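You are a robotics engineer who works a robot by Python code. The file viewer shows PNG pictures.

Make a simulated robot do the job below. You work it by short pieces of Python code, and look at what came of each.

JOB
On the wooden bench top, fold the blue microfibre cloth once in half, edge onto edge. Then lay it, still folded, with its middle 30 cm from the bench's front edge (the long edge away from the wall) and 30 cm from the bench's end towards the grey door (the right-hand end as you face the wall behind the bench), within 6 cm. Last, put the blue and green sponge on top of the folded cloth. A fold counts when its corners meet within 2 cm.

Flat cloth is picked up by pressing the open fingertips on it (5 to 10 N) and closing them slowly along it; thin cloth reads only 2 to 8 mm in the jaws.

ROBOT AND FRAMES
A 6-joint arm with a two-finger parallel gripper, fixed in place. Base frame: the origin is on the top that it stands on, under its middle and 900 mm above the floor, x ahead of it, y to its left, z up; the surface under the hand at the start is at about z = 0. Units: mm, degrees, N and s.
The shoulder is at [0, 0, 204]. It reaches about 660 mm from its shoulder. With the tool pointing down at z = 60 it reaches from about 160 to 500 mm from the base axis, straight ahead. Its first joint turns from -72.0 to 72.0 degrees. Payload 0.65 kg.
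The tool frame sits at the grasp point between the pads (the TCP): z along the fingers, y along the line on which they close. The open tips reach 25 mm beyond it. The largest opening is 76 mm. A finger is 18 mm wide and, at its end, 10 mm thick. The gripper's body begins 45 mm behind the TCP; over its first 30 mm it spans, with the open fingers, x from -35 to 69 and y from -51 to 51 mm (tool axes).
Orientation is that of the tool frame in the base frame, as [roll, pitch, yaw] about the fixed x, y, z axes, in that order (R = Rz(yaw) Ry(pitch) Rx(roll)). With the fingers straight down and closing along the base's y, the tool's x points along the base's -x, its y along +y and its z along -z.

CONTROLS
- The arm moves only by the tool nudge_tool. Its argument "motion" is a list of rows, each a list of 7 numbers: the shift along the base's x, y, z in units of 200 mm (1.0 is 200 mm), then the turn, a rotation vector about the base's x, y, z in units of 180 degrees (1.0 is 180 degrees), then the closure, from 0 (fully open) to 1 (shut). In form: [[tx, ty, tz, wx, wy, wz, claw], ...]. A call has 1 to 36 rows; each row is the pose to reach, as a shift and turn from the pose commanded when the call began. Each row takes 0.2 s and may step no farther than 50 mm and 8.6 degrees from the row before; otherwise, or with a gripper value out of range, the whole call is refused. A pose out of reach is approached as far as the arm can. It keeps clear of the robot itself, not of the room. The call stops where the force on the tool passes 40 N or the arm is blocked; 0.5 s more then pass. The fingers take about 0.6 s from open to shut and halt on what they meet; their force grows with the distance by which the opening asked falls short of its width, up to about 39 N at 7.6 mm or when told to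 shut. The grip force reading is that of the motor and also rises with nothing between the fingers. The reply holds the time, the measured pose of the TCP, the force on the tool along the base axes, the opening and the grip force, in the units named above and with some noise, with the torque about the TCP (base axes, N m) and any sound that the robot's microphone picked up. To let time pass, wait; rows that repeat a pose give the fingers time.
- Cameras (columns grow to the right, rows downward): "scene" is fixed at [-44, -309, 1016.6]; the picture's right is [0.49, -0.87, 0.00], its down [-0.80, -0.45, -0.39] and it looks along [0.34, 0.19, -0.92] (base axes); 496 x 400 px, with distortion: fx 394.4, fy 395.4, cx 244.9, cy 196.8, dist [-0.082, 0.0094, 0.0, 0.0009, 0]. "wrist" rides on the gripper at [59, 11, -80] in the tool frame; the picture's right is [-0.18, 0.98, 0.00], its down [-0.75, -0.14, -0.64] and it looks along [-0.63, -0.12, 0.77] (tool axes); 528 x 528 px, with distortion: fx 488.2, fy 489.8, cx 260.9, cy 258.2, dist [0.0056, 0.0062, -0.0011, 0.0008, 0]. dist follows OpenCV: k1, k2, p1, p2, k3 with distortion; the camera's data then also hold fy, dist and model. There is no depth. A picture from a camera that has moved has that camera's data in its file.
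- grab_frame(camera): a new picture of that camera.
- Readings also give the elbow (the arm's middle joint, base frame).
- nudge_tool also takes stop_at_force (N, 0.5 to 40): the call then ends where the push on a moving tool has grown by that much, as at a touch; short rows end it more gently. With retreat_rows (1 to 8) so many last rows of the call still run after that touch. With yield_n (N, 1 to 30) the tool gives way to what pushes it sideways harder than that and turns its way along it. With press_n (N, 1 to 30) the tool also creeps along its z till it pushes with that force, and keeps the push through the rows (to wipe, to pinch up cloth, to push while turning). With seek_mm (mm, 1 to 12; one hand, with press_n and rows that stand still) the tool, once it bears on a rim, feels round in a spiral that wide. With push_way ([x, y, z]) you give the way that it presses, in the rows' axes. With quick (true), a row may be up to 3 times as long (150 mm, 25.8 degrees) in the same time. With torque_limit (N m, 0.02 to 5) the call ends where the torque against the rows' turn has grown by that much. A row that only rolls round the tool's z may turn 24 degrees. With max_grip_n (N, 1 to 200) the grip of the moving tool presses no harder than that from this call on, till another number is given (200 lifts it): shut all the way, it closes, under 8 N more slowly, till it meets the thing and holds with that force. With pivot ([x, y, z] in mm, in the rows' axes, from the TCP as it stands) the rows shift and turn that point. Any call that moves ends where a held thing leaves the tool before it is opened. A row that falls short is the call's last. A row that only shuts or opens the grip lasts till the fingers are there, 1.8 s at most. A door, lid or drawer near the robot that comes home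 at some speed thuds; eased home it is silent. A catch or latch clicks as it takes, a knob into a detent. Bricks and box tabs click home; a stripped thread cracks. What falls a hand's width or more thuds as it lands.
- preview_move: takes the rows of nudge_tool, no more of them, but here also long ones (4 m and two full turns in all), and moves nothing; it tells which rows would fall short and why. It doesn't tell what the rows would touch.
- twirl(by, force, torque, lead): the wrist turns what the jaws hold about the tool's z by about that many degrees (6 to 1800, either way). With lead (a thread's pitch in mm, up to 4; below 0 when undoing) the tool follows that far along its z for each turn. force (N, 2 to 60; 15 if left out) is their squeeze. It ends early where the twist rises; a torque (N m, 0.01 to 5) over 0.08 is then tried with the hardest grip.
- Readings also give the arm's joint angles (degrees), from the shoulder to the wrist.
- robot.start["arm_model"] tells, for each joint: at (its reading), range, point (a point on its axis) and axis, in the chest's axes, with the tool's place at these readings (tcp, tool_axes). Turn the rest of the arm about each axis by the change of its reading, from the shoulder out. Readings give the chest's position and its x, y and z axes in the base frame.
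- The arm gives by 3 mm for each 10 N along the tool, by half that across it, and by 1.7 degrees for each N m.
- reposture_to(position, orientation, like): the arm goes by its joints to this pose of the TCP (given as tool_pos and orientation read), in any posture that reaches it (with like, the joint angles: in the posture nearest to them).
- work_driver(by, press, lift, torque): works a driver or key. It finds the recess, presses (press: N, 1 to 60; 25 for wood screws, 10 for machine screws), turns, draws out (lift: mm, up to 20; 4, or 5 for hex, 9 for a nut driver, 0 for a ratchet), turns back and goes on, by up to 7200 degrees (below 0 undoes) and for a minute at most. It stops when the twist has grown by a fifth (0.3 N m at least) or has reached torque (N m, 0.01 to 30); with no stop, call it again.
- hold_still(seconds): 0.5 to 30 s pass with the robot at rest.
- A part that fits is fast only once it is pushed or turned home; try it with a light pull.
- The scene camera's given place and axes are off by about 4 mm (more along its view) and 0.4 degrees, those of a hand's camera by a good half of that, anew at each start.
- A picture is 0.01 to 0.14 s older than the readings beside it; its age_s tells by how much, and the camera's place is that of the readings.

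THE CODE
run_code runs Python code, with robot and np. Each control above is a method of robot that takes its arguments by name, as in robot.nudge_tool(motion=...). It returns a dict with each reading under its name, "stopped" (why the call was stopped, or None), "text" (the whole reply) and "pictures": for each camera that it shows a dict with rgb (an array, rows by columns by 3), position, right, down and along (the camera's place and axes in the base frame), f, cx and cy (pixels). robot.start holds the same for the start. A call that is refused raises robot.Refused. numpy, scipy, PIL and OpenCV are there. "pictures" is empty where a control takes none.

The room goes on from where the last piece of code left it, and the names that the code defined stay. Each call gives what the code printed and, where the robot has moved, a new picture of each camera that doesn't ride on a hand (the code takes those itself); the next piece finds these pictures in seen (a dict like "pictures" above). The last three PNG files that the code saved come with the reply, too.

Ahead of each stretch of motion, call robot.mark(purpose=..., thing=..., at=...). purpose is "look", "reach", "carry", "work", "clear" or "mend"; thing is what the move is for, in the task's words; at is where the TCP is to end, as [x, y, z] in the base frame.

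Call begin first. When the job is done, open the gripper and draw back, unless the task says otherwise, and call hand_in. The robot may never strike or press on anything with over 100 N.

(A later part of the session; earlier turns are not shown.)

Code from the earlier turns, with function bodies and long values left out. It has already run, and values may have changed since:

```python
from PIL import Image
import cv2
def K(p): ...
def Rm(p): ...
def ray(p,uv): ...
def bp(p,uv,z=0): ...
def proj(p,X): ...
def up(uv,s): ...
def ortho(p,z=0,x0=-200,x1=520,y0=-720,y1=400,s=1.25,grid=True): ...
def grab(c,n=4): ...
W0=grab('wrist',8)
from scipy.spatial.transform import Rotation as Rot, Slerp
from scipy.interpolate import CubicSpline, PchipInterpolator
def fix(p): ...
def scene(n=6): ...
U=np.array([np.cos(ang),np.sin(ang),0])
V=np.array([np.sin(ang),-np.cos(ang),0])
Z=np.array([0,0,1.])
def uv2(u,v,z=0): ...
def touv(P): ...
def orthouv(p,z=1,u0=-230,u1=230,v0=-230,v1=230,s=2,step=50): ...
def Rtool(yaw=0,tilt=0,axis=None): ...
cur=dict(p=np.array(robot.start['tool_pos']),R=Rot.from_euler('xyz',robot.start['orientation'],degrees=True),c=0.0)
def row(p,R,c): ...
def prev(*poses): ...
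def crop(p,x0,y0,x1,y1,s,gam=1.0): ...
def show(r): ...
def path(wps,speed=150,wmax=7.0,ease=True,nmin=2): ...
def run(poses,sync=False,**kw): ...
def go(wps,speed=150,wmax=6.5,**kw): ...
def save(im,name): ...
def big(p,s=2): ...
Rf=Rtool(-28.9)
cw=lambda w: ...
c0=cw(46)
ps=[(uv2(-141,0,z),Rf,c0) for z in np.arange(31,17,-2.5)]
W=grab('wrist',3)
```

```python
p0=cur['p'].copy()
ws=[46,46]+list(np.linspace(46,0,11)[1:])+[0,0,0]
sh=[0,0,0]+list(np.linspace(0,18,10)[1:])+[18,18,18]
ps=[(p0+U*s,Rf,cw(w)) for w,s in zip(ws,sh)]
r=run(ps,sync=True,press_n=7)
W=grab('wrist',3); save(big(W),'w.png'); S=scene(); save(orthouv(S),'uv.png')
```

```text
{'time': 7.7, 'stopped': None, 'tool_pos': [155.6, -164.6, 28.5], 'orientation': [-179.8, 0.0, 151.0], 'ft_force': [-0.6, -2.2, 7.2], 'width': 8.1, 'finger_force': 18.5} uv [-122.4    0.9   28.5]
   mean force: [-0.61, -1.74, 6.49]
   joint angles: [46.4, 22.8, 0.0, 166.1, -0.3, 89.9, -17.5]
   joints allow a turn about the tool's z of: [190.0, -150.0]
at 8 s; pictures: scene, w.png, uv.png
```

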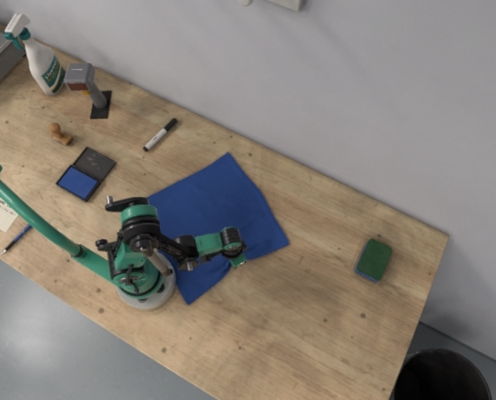

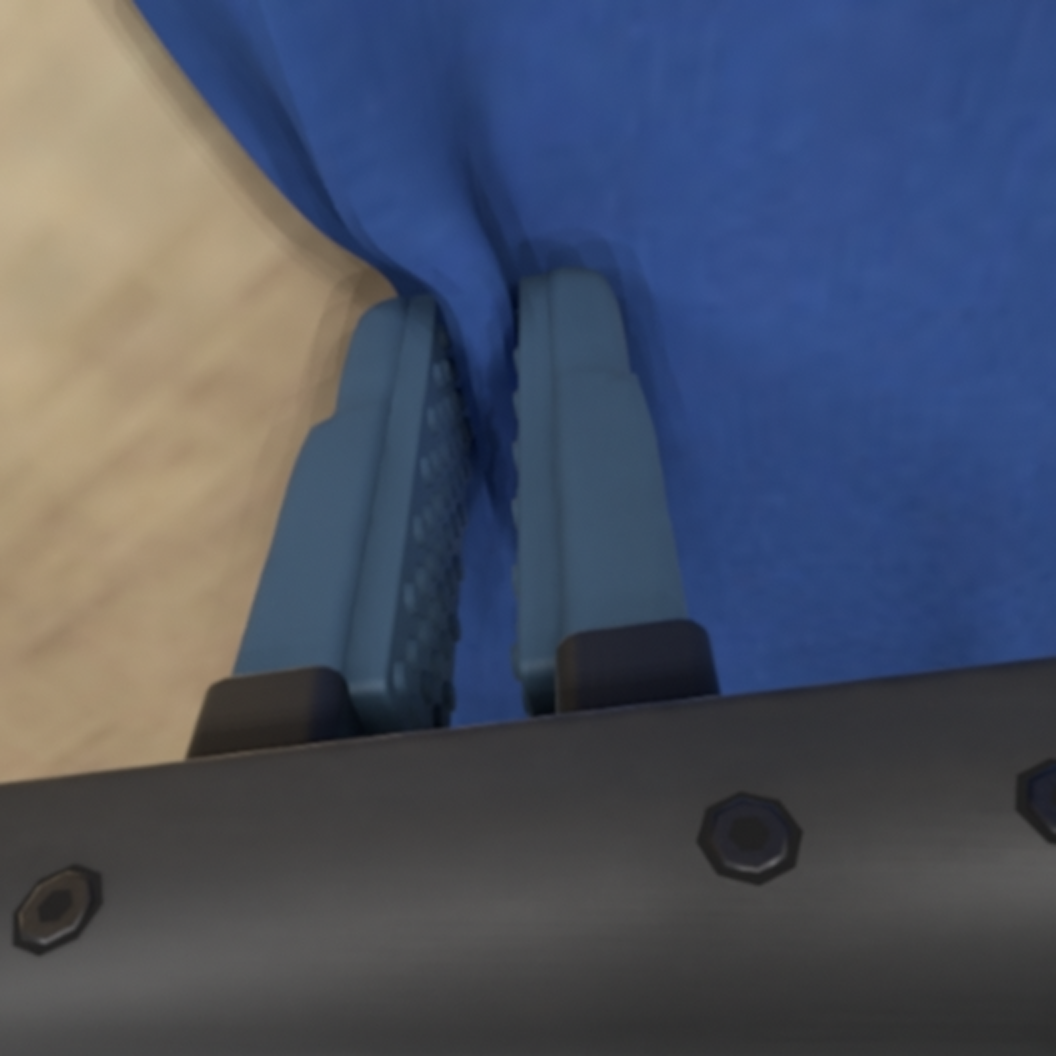

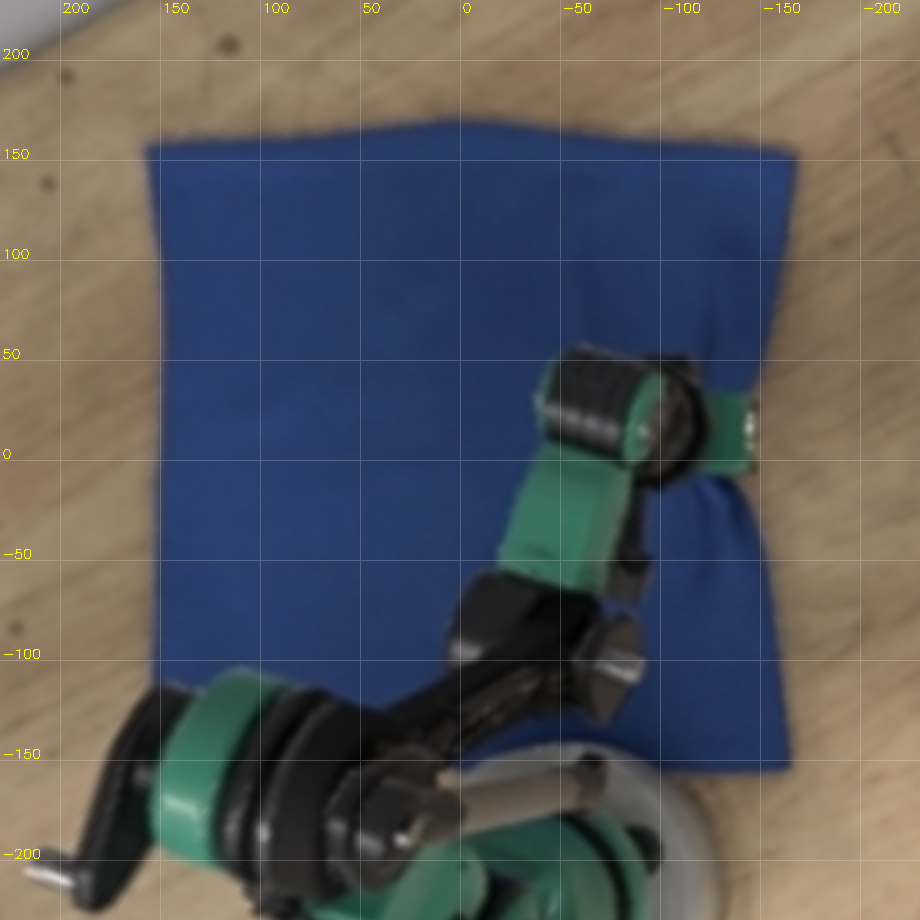

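```python
cur['p']=uv2(-123,0,27)
robot.mark(purpose='work',thing='blue microfibre cloth',at=uv2(125,0,35).tolist())
go([(uv2(-119,0,50),Rf,1),(uv2(-100,0,85),Rf,1),(uv2(-75,0,110),Rf,1)],speed=80)
W=grab('wrist',3); save(big(W),'w.png'); S=scene(); save(orthouv(S),'uv.png'); save(crop(S,110,130,320,320,5,0.7),'s.png')
```

```text
{'time': 9.8, 'stopped': None, 'tool_pos': [178.9, -121.6, 109.8], 'orientation': [-179.8, 0.0, 151.0], 'ft_force': [0.8, 0.0, 0.5], 'width': 7.9, 'finger_force': 18.0} uv [-73.5   0.5 109.8]
   joint angles: [34.0, -11.5, 0.0, 128.5, -0.3, 90.0, -5.1]
   joints allow a turn about the tool's z of: [170.0, -160.0]
at 10 s; pictures: scene, w.png, uv.png, s.png
```

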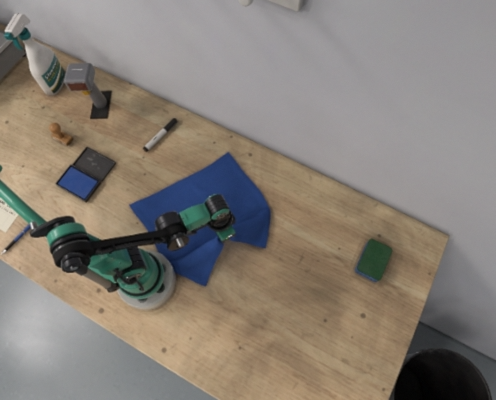

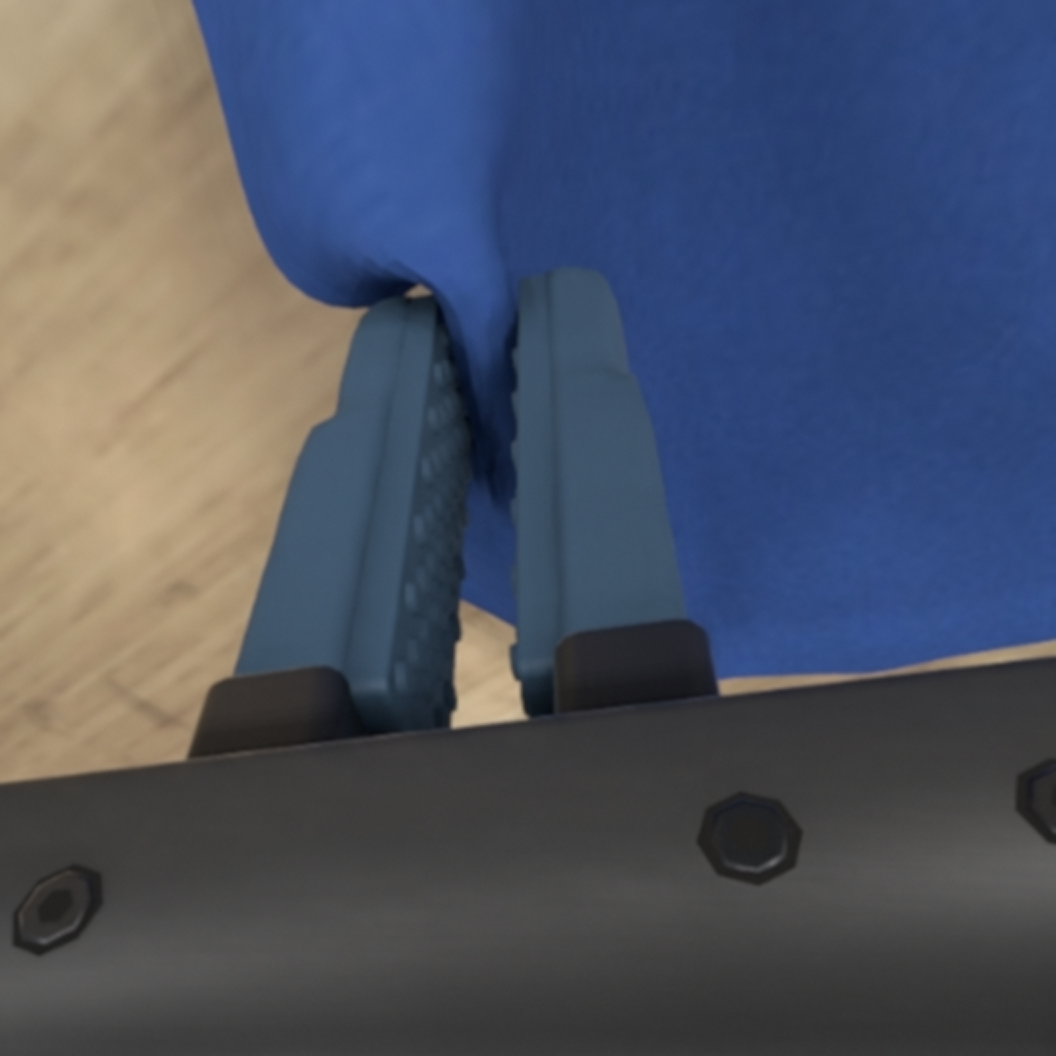

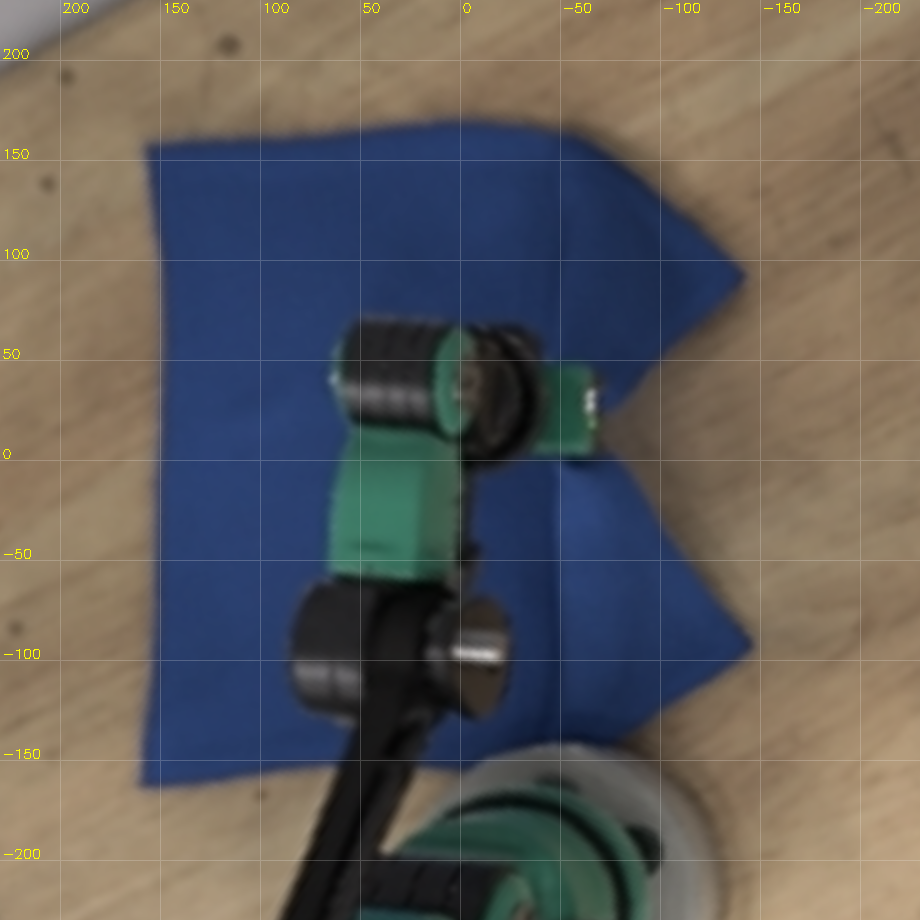

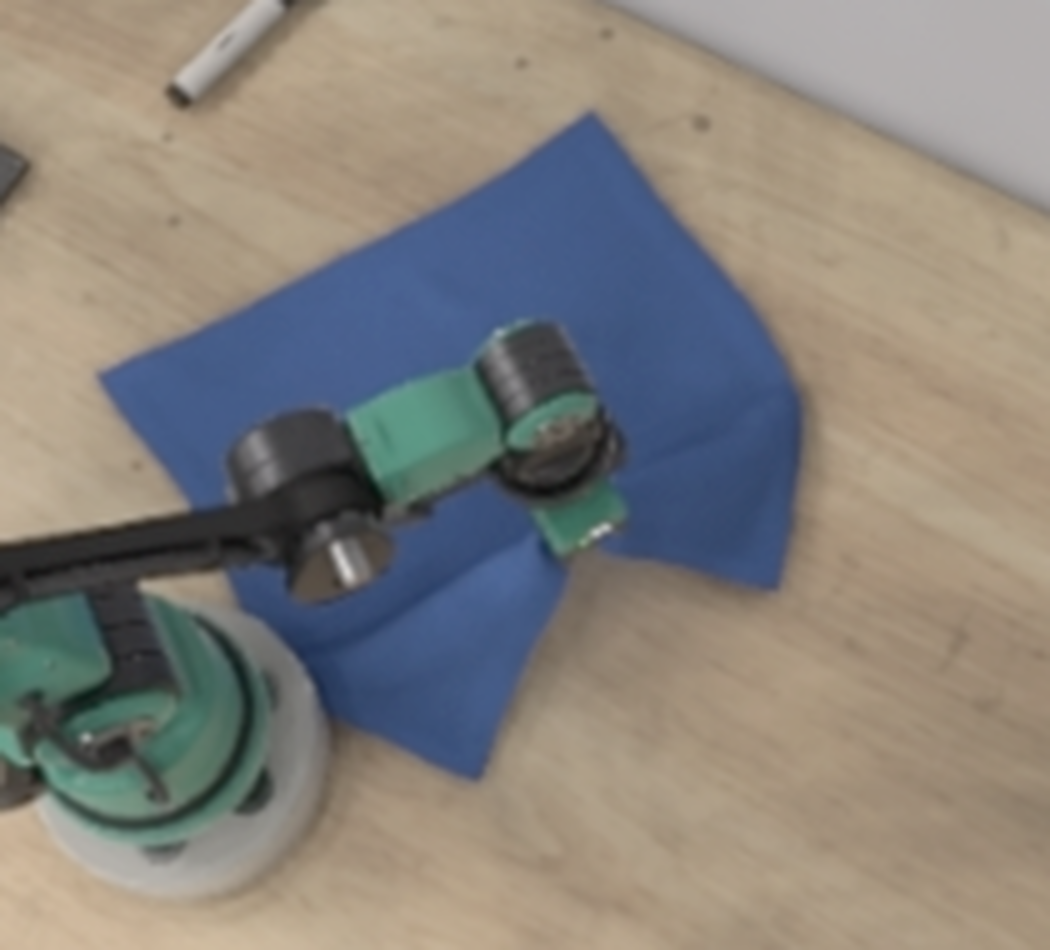

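```python
def tipp(T,R,c,L=25): return (np.array(T,float)-L*R.apply([0,0,1.]),R,c)
def Rt(t): return Rtool(-28.9,t,-V)
w=[tipp(uv2(u,0,z),Rt(t),1) for u,z,t in ((-45,101,4),(-10,107,10),(35,97,18),(70,70,26),(93,35,32))]
print(prev(*[(a,b) for a,b,c in w]))
go(w,speed=90)
W=grab('wrist',3); save(big(W),'w.png'); S=scene(); save(orthouv(S),'uv.png'); save(crop(S,110,130,320,320,5,0.7),'s.png')
```

```text
every row is in reach
{'time': 13.0, 'stopped': None, 'tool_pos': [265.7, 37.1, 53.9], 'orientation': [-147.9, -0.2, 151.3], 'ft_force': [0.0, 0.0, -0.1], 'width': 6.2, 'finger_force': 11.3} uv [107.4  -0.2  53.9]
   joint angles: [-20.4, 37.0, 0.0, 147.1, -22.3, 113.7, 44.2]
   joints allow a turn about the tool's z of: [120.0, -210.0]
at 13 s; pictures: scene, w.png, uv.png, s.png
```

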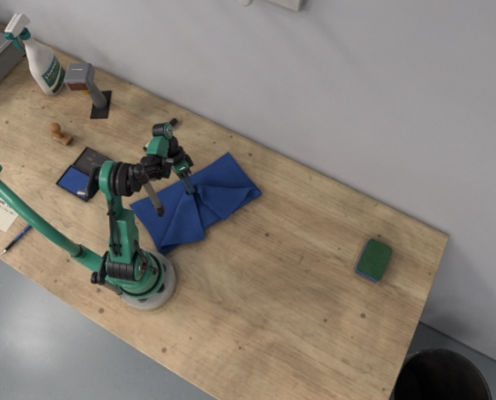

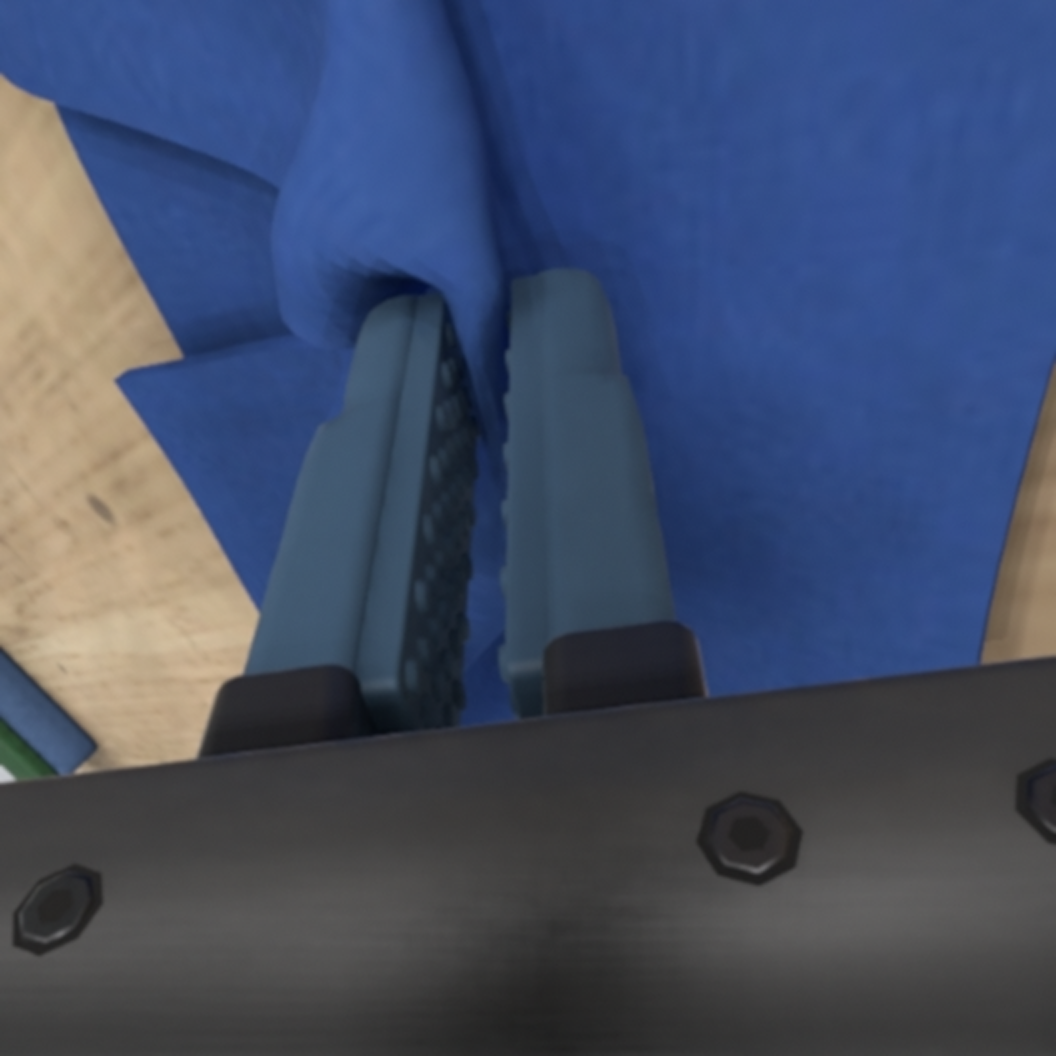

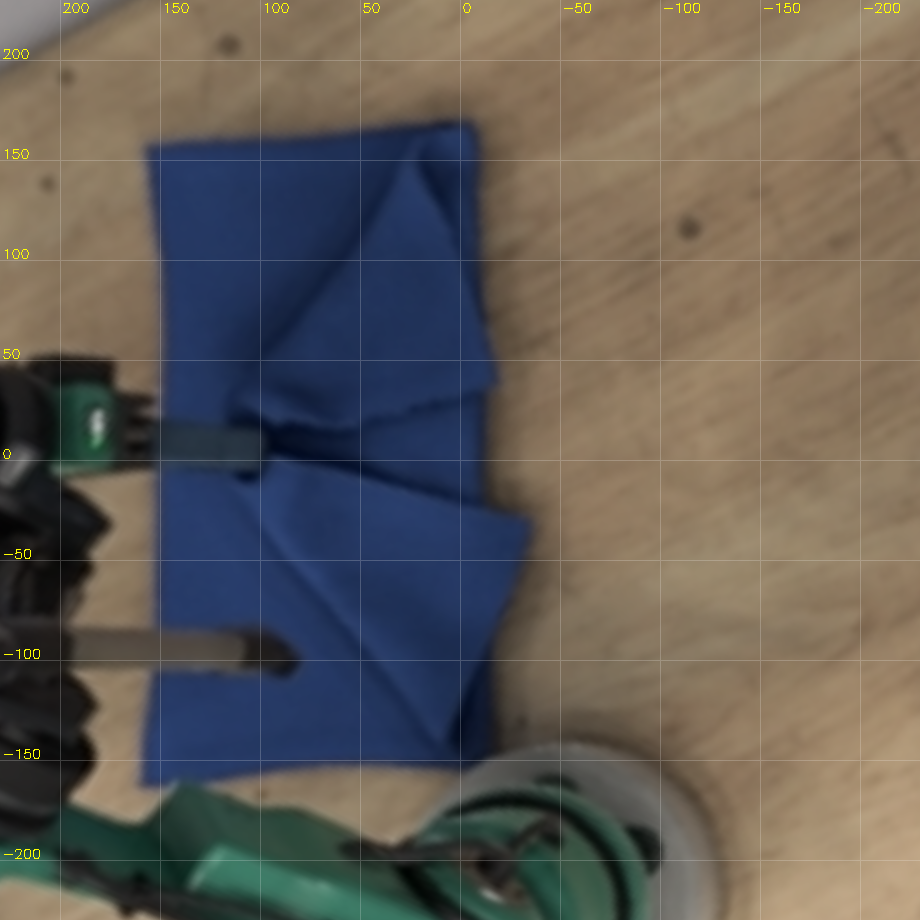

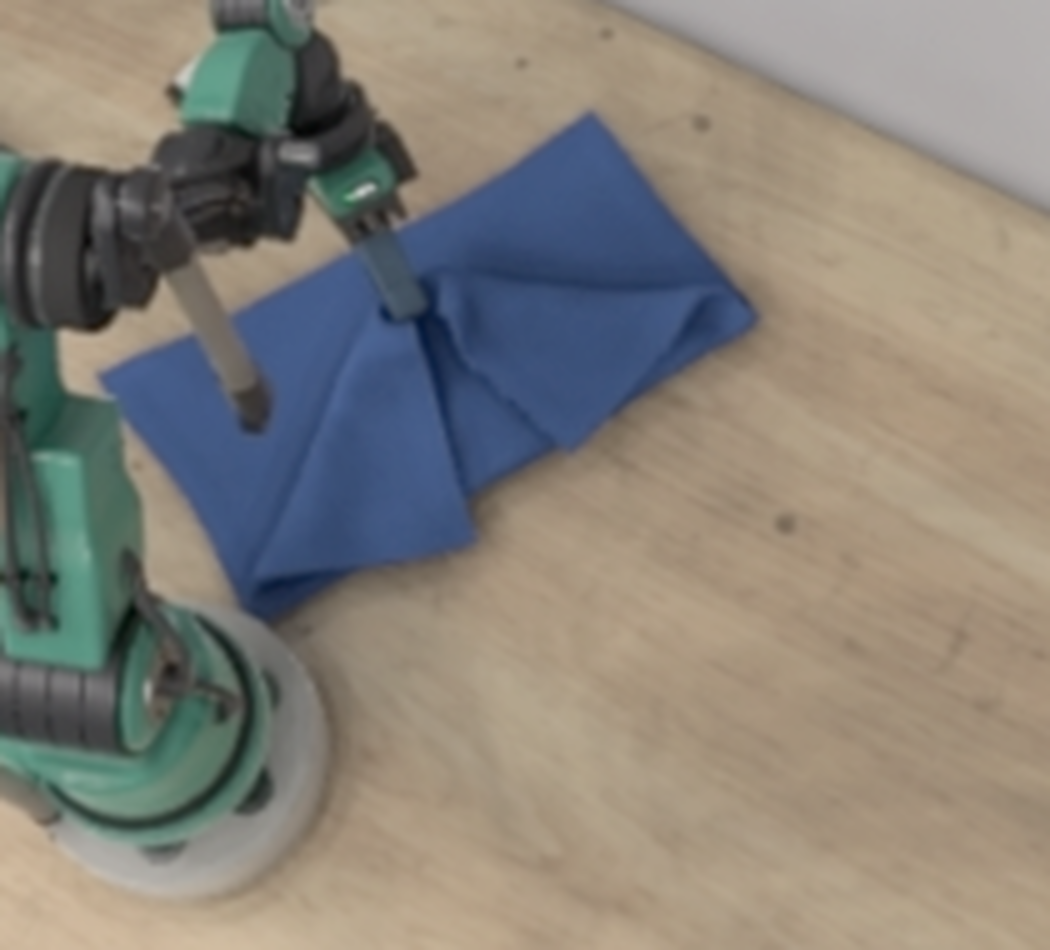

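```python
R=Rt(32)
go([tipp(uv2(95,0,19),R,1)],speed=60)
robot.mark(purpose='clear',thing='blue microfibre cloth',at=uv2(125,0,110).tolist())
p0=cur['p'].copy(); d=R.apply([0,0,1.])
ps=[(p0,R,cw(16)),(p0,R,cw(30)),(p0,R,cw(30))]
run(ps)
go([(p0-d*25,R,cw(30)),(p0-d*40+Z*30,Rt(25),cw(30))],speed=90)
W=grab('wrist',3); save(big(W),'w.png'); S=scene(); save(orthouv(S),'uv.png'); save(crop(S,110,130,320,320,5,0.7),'s.png')
```

```text
{'time': 13.9, 'stopped': None, 'tool_pos': [268.3, 39.0, 38.5], 'orientation': [-148.0, -0.1, 151.2], 'ft_force': [-0.3, 0.2, 0.3], 'width': 6.2, 'finger_force': 11.4} uv [110.3   1.1  38.5]
   joint angles: [-20.6, 41.5, 0.0, 150.5, -22.2, 113.8, 44.5]
   joints allow a turn about the tool's z of: [120.0, -210.0]
{'time': 14.8, 'stopped': None, 'tool_pos': [268.2, 39.1, 38.6], 'orientation': [-148.0, -0.1, 151.2], 'ft_force': [0.5, -1.9, -0.5], 'width': 30.3, 'finger_force': 0.0} uv [110.3   1.   38.6]
   mean force: [0.25, -0.32, 0.35]
   joint angles: [-20.6, 41.5, 0.0, 150.5, -22.2, 113.8, 44.5]
   joints allow a turn about the tool's z of: [120.0, -210.0]
{'time': 16.3, 'stopped': None, 'tool_pos': [276.7, 56.3, 104.4], 'orientation': [-154.9, -0.1, 151.3], 'ft_force': [0.0, -0.2, 0.2], 'width': 30.3, 'finger_force': 0.1} uv [129.5   0.1 104.4]
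   joint angles: [-20.9, 24.3, 0.0, 131.2, -16.8, 108.9, 46.8]
   joints allow a turn about the tool's z of: [120.0, -210.0]
at 16 s; pictures: scene, w.png, uv.png, s.png
```

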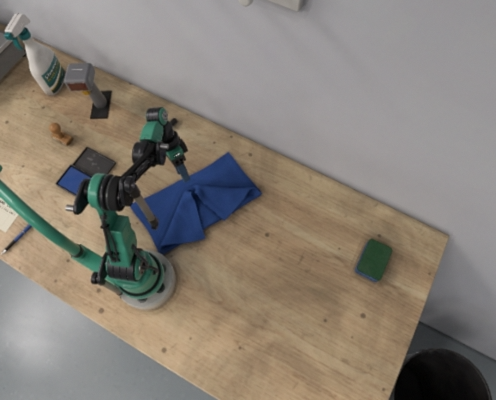

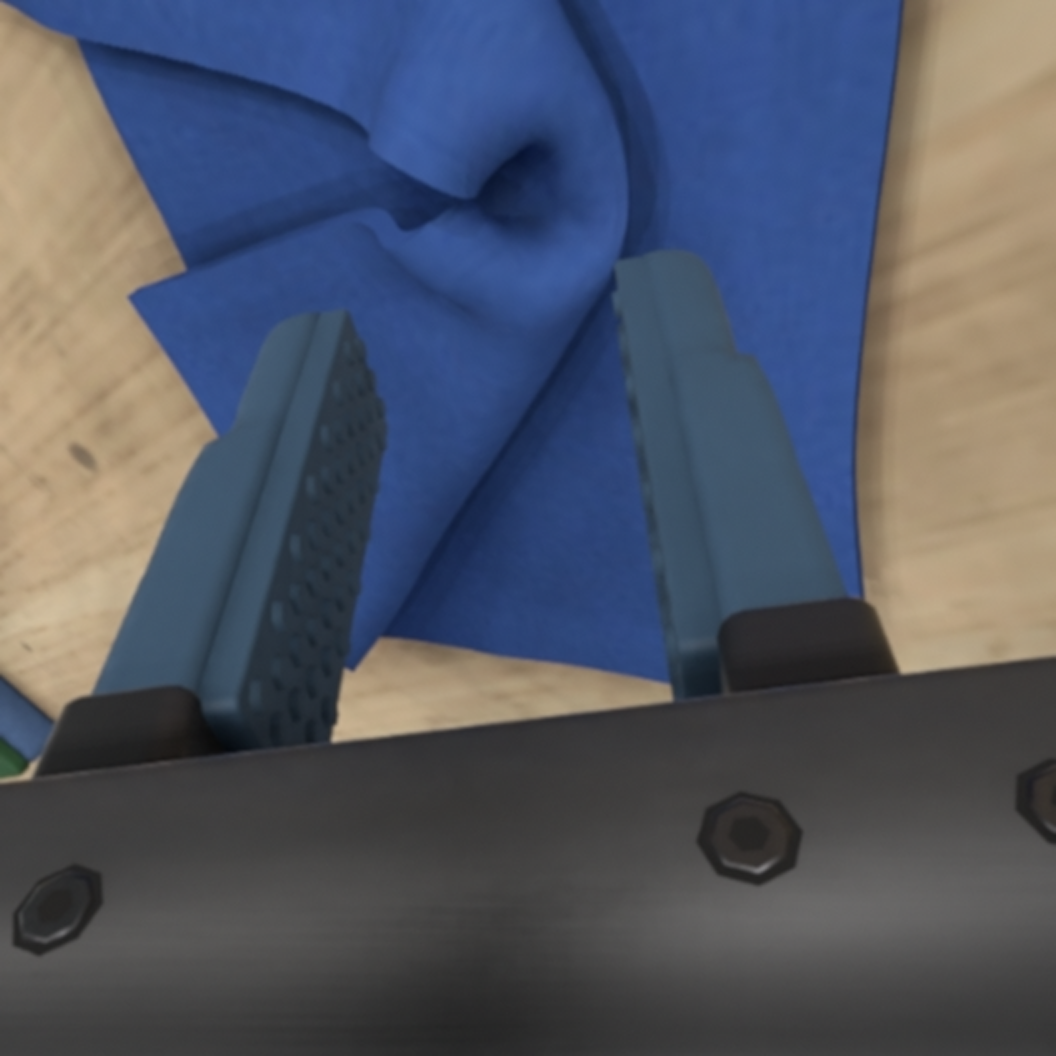

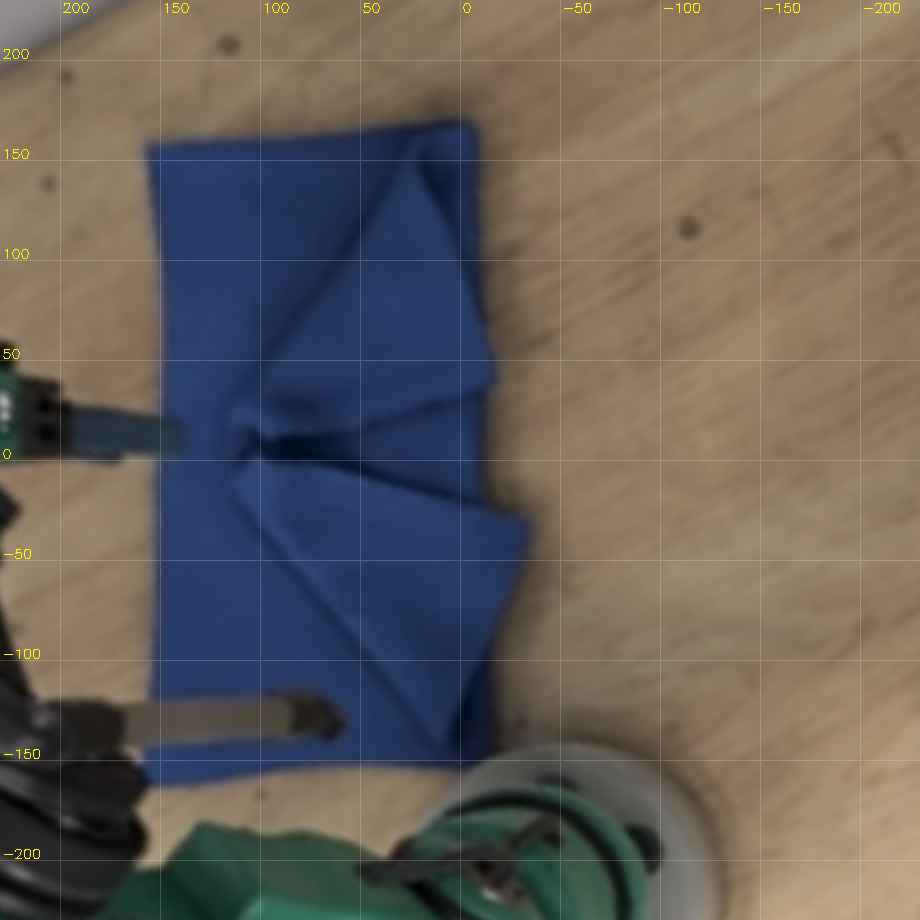

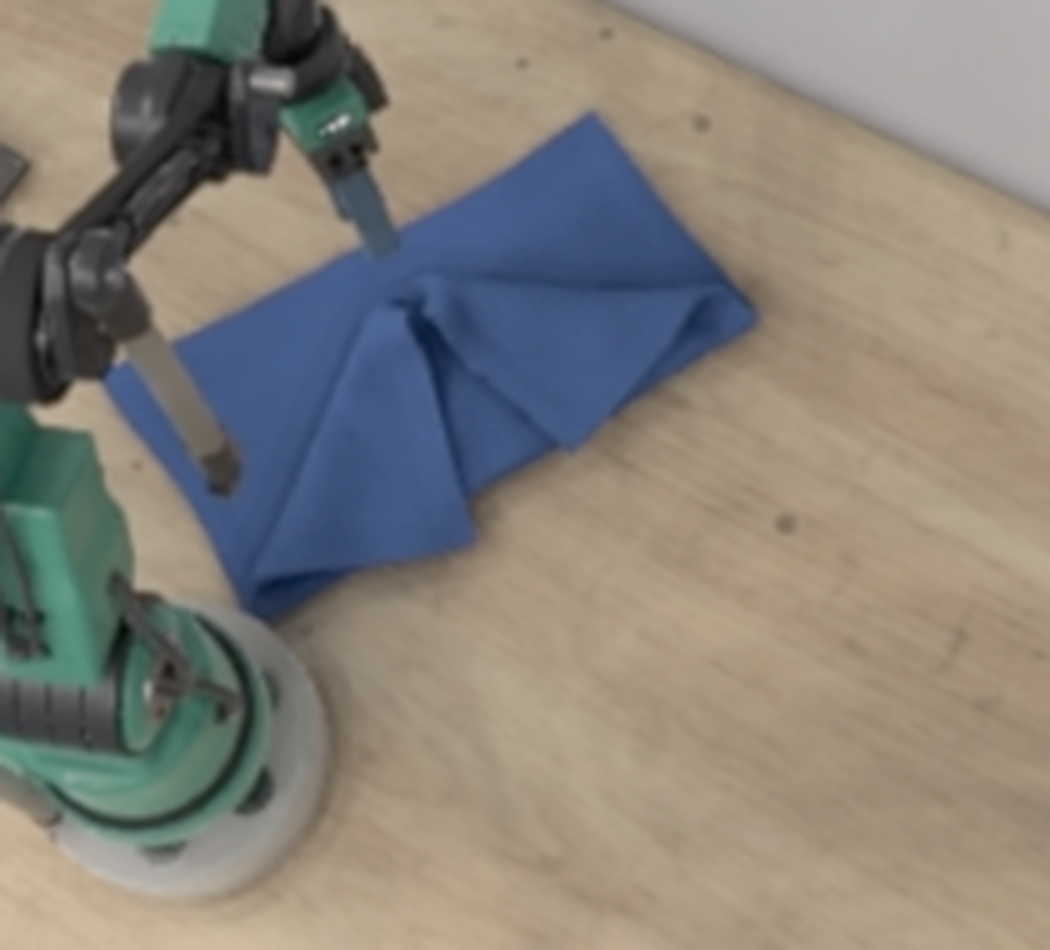

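```python
from scipy.optimize import least_squares
Rt0=Rot.from_euler('xyz',robot.start['orientation'],degrees=True).as_matrix()
Wt=dict(W0); Wt['position']=np.array([59,11,-80.])
print('cam in tool',Rt0.T@(W0['position']-np.array(robot.start['tool_pos'])))
for k in ['right','down','along']: Wt[k]=Rt0.T@W0[k]
obs=[(76.1,(165,342),(821,226)),(45.7,(285,322),(686,248)),(30.3,(347,311),(616,261)),(8.1,(432,294),(520,279))]
def res(x):
    out=[]
    for w,a,b in obs:
        q=proj(Wt,[[x[0],x[1]-w/2-x[3],x[2]],[x[0],x[1]+w/2+x[3],x[2]]])
        out+=list((q-up([a,b],2)).ravel())
    return out
s=least_squares(res,[7,0,25,0]); print(s.x,np.abs(s.fun).max())
obs=[(76.1,(220,456)),(45.7,(329,432)),(30.3,(386,420))]
s2=least_squares(lambda x:np.concatenate([(proj(Wt,[[x[0],s.x[1]-w/2-s.x[3],x[1]]])-up([a],2)).ravel() for w,a in obs]),[-7,25]); print(s2.x,np.abs(s2.fun).max())
def tri(*pp):
    A=np.zeros((3,3)); b=np.zeros(3); L=[]
    for p,uv in pp:
        d=ray(p,uv)[0]; d/=np.linalg.norm(d); M=np.eye(3)-np.outer(d,d); A+=M; b+=M@p['position']; L.append((M,p['position']))
    X=np.linalg.solve(A,b); return X,[round(float(np.linalg.norm(M@(X-o))),1) for M,o in L]
def fixw(p,dt):
    p=dict(p); Rct=np.array([Wt['right'],Wt['down'],Wt['along']]); Rtool_=Rm(p).T@Rct
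    p['position']=np.array(p['position'])+Rtool_@np.array(dt); return p
dtw=np.array([0,-s.x[1],0]); Wf=fixw(W,dtw)
sc=lambda x,y:up([[x,y]],5)+[110,130]
for n,a,b in [('B',(130,297),(573,453)),('crease far',(354,670),(760,320)),('B edge x crease',(186,270),(556,446)),('C edge x crease',(78,38),(468,497))]:
    X,e=tri((Wf,up([a],2)),(S,sc(*b))); print(n,touv(X),e)
print('C',touv(bp(S,sc(475,543),10)))
print('AD edge by wrist',touv(bp(Wf,up([[900,20],[860,400],[860,590]],2),3)),'AB',touv(bp(Wf,up([[385,637],[660,680]],2),3)))
print('knot',touv(bp(Wf,up([[82,457]],2),0)),touv(bp(S,sc(785,523),0)))
```

```text
cam in tool [ 58.7  12.1 -79.8]
[ 7.9 -3.8 24.9  1.1] 1.8140912035494239
[-9.5 25.8] 2.952302952231719
B [-25.5  37.   18. ] [0.2, 0.2]
crease far [ -8.3 169.7  15.2] [5.6, 5.6]
B edge x crease [-13.7  33.4   8. ] [0.6, 0.6]
C edge x crease [-14.3 -21.5   9.3] [0.7, 0.7]
C [[-38.8 -31.8  10. ]]
AD edge by wrist [[152.5 -12.    3. ]
 [149.5  57.5   3. ]
 [151.5 110.    3. ]] AB [[ -0.7 171.6   3. ]
 [ 98.2 160.2   3. ]]
knot [[-113.1  114.8    0. ]] [[-113.9  116.3    0. ]]
at 16 s; pictures: none, as the robot has not moved
```

```python
def wrist(n=3): return fixw(grab('wrist',n),dtw)
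def lowp(P,R,w,side=-1): return (np.array(P,float)-25*R.apply([0,0,1.])-side*(w/2)*R.apply([0,1.,0]),R,cw(w))
def wr(p,R):
    q=np.array(p)-166*R.apply([0,0,1.]); r=np.hypot(q[0],q[1]); z=q[2]
    a=r-100; b=z-204; D=np.hypot(a,b)
    if D>400: return 'far',round(D)
    m=np.degrees(np.arctan2(a,b)); h=np.degrees(np.arccos(D/400))
    return dict(r=round(r),z=round(z),j1=round(-np.degrees(np.arctan2(q[1],q[0])),1),j2=round(m-h,1),j4=round(m+h,1))
RB=Rt(-42)*Rot.from_euler('y',9,degrees=True)
for P in [uv2(-46,44,11),uv2(-18,44,9),uv2(-16,44,16)]:
    for w_ in (34,3): print(wr(*lowp(P,RB,w_)[:2]))
w=[(uv2(50,25,100),Rt(-5),cw(34)),lowp(uv2(-40,42,45),Rt(-36)*Rot.from_euler('y',7,degrees=True),34),lowp(uv2(-46,44,12),RB,34)]
print(prev(*[(a,b) for a,b,c in w]))
```

```text
{'r': 308, 'z': 163, 'j1': np.float64(49.1), 'j2': np.float64(43.2), 'j4': np.float64(159.3)}
{'r': 312, 'z': 152, 'j1': np.float64(51.1), 'j2': np.float64(46.8), 'j4': np.float64(160.7)}
{'r': 299, 'z': 161, 'j1': np.float64(44.0), 'j2': np.float64(42.9), 'j4': np.float64(161.7)}
{'r': 302, 'z': 150, 'j1': np.float64(46.1), 'j2': np.float64(46.5), 'j4': np.float64(163.3)}
{'r': 299, 'z': 168, 'j1': np.float64(43.7), 'j2': np.float64(40.7), 'j4': np.float64(160.1)}
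{'r': 302, 'z': 157, 'j1': np.float64(45.8), 'j2': np.float64(44.2), 'j4': np.float64(161.9)}
every row is in reach
at 16 s; pictures: scene
```

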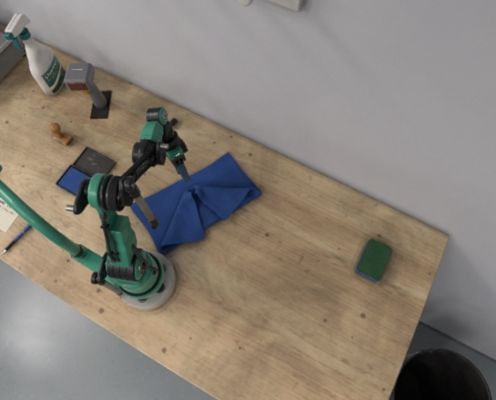

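```python
RB=Rt(-44)*Rot.from_euler('y',9,degrees=True)
w=[(uv2(50,25,100),Rt(-5),cw(34)),lowp(uv2(-40,42,45),Rt(-37)*Rot.from_euler('y',7,degrees=True),34),lowp(uv2(-46,44,13),RB,34)]
robot.mark(purpose='reach',thing='far corner of the blue microfibre cloth',at=lowp(uv2(-18,44,10),RB,34)[0].tolist())
go(w,speed=130)
def look(n=3):
    global W,S
    W=wrist(n); save(big(W),'w.png'); S=scene(); save(orthouv(S),'uv.png'); save(crop(S,110,130,320,320,5,0.7),'s.png')
look()
def tips(r=None):
    r=r or last; R=Rot.from_euler('xyz',r['orientation'],degrees=True); T=np.array(r['tool_pos'])+25*R.apply([0,0,1.]); y=R.apply([0,1.,0])*r['width']/2
    return touv(T-y),touv(T+y)
print(tips())
```

```text
{'time': 19.5, 'stopped': None, 'tool_pos': [231.9, -124.3, 40.7], 'orientation': [135.6, -6.2, 157.8], 'ft_force': [0.5, 0.0, -0.2], 'width': 34.2, 'finger_force': 0.0} uv [-50.3  48.2  40.7]
   joint angles: [49.7, 44.3, 0.0, 159.6, 39.5, 113.0, -16.6]
   joints allow a turn about the tool's z of: [180.0, -150.0]
(array([-45.4,  44.4,  11. ]), array([-20.8,  44.1,  34.8]))
at 19 s; pictures: scene, w.png, uv.png, s.png
```

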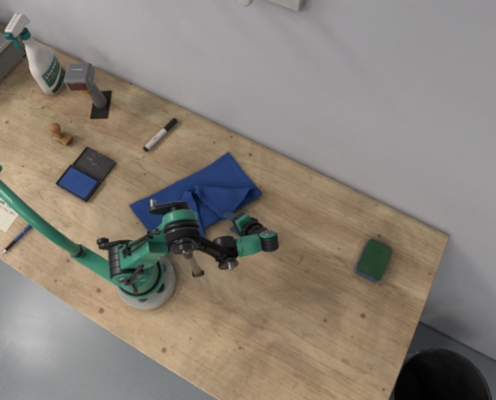

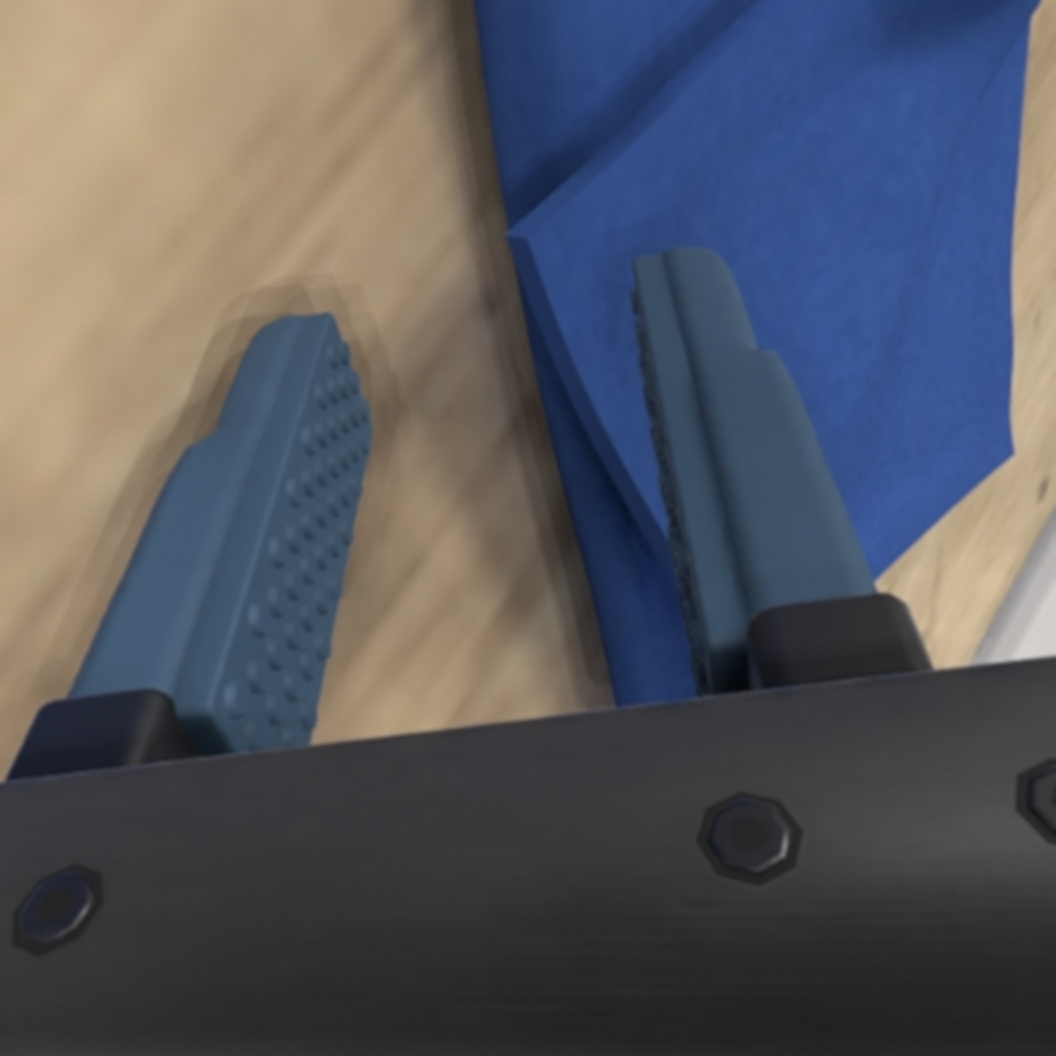

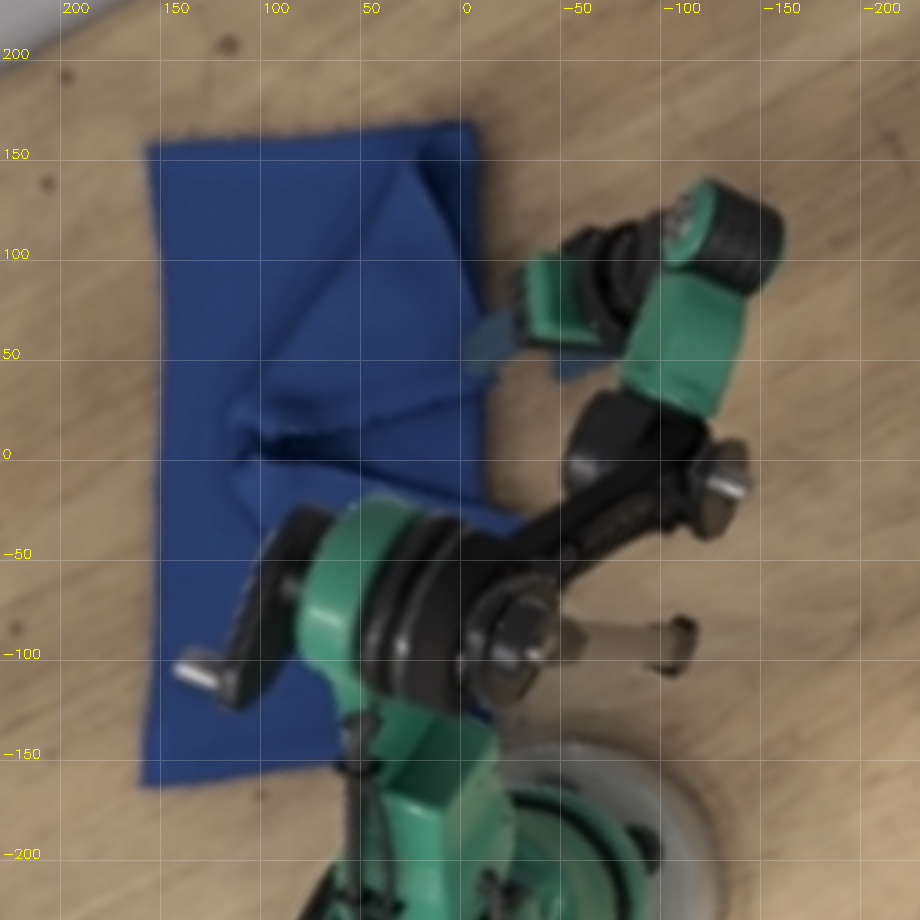

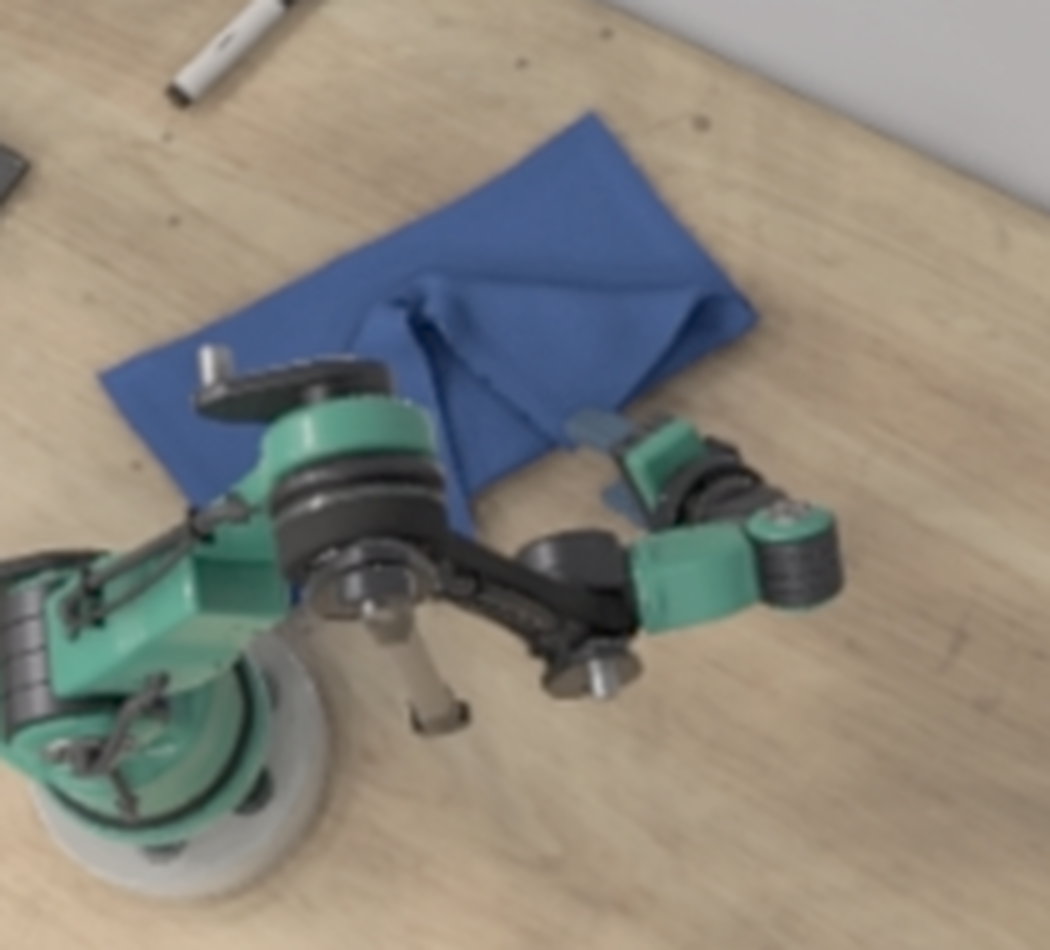

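```python
Wa=Wf; Wb=W
X,e=tri((Wa,up([[130,297]],2)),(Wb,up([[506,235]],2))); print(touv(X),e)
X,e=tri((Wa,up([[130,297]],2)),(Wb,up([[506,235]],2)),(S,sc(573,453))); print(touv(X),e)
for z in (2,4,6,8): print(z,touv(bp(Wb,up([[478,10],[505,225],[560,470],[615,700]],2),z)).tolist())
X,e=tri((Wb,up([[1014,453]],2)),(S,sc(594,111))); print('A',touv(X),e)
save(crop(Wb,200,60,380,300,5,0.6),'z.png')
```

```text
[-23.2  35.2  19.5] [0.6, 0.6]
[-24.5  36.   19.1] [0.4, 1.7, 1.7]
2 [[-7.227927962120471, 10.935165479388386, 2.0], [-9.26962207396466, 38.97613583395679, 1.9999999999999858], [-7.062859431788093, 81.39930180490472, 2.0], [-3.416950360336059, 136.12399533421285, 2.0]]
4 [[-8.870114575247111, 10.795345092734165, 4.000000000000014], [-10.87590151162353, 38.343160259673446, 3.999999999999986], [-8.707949097163569, 80.02023206520262, 4.0], [-5.126160451983379, 133.78248505967395, 4.0]]
6 [[-10.512301188373739, 10.65552470607997, 6.0], [-12.4821809492824, 37.710184685390104, 5.999999999999986], [-10.353038762539072, 78.64116232550046, 6.0], [-6.835370543630706, 131.44097478513504, 6.0]]
8 [[-12.154487801500379, 10.515704319425748, 8.0], [-14.08846038694127, 37.07720911110676, 7.999999999999986], [-11.998128427914533, 77.26209258579834, 8.0], [-8.544580635278011, 129.09946451059616, 8.0]]
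A [152.6 154.8   9.1] [1.6, 1.6]
at 19 s; pictures: z.png
```

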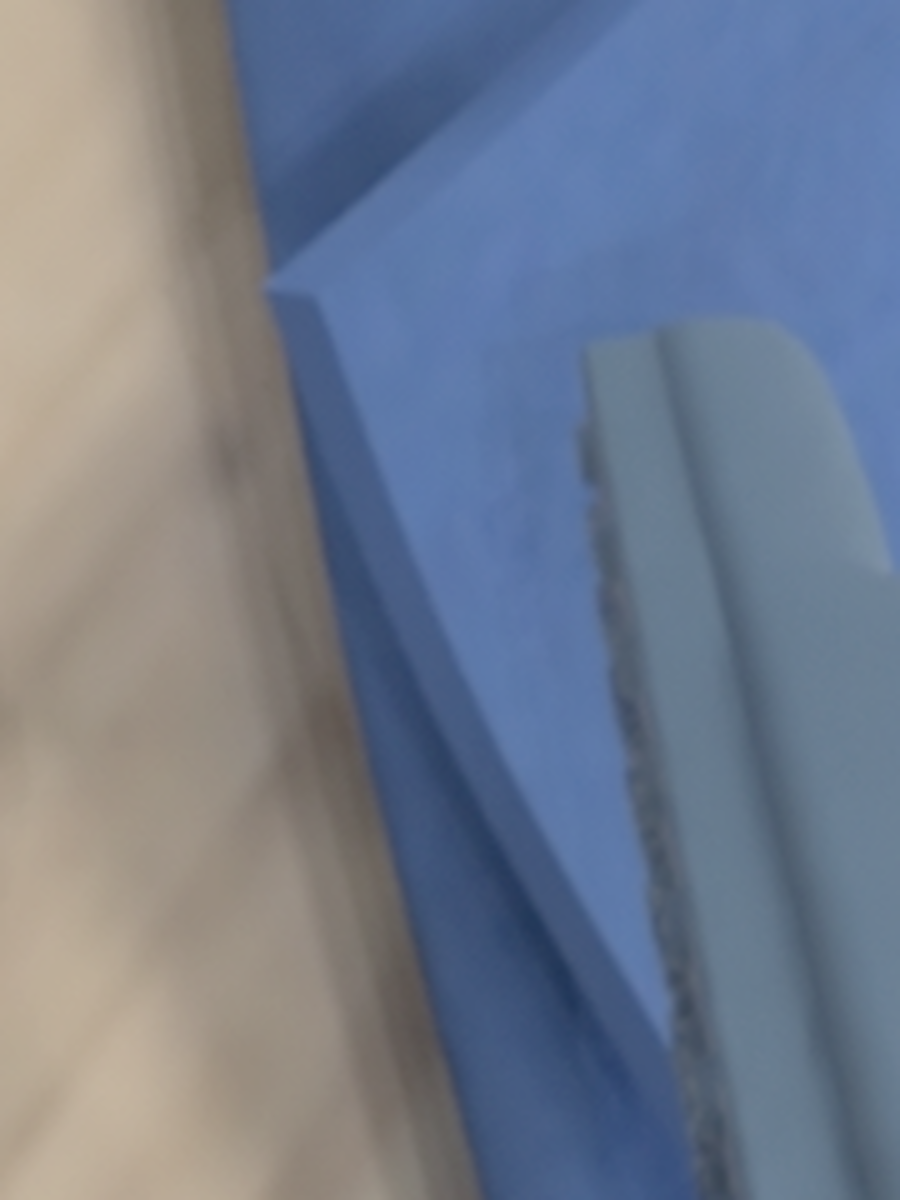

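```python
ps=[lowp(uv2(u,v,z),RB,34) for u,v,z in ((-42,43.5,11.5),(-37,42.5,10.7),(-32,42,10.5),(-27,41.5,10.5),(-22,41.5,10.5),(-18,41.5,10.5),(-15,41.5,10.5))]
r=run(ps,stop_at_force=5); print(tips())
W=wrist(3); save(big(W),'w.png')
```

```text
{'time': 21.2, 'stopped': None, 'tool_pos': [245.1, -96.0, 38.9], 'orientation': [135.7, -6.1, 157.7], 'ft_force': [-0.1, -0.4, 0.2], 'width': 34.2, 'finger_force': 0.0} uv [-19.1  46.1  38.9]
   joint angles: [44.3, 43.8, 0.0, 162.7, 41.0, 109.5, -12.1]
   joints allow a turn about the tool's z of: [180.0, -160.0]
(array([-14.3,  42.3,   9.2]), array([10.3, 42. , 33. ]))
at 21 s; pictures: scene, w.png
```

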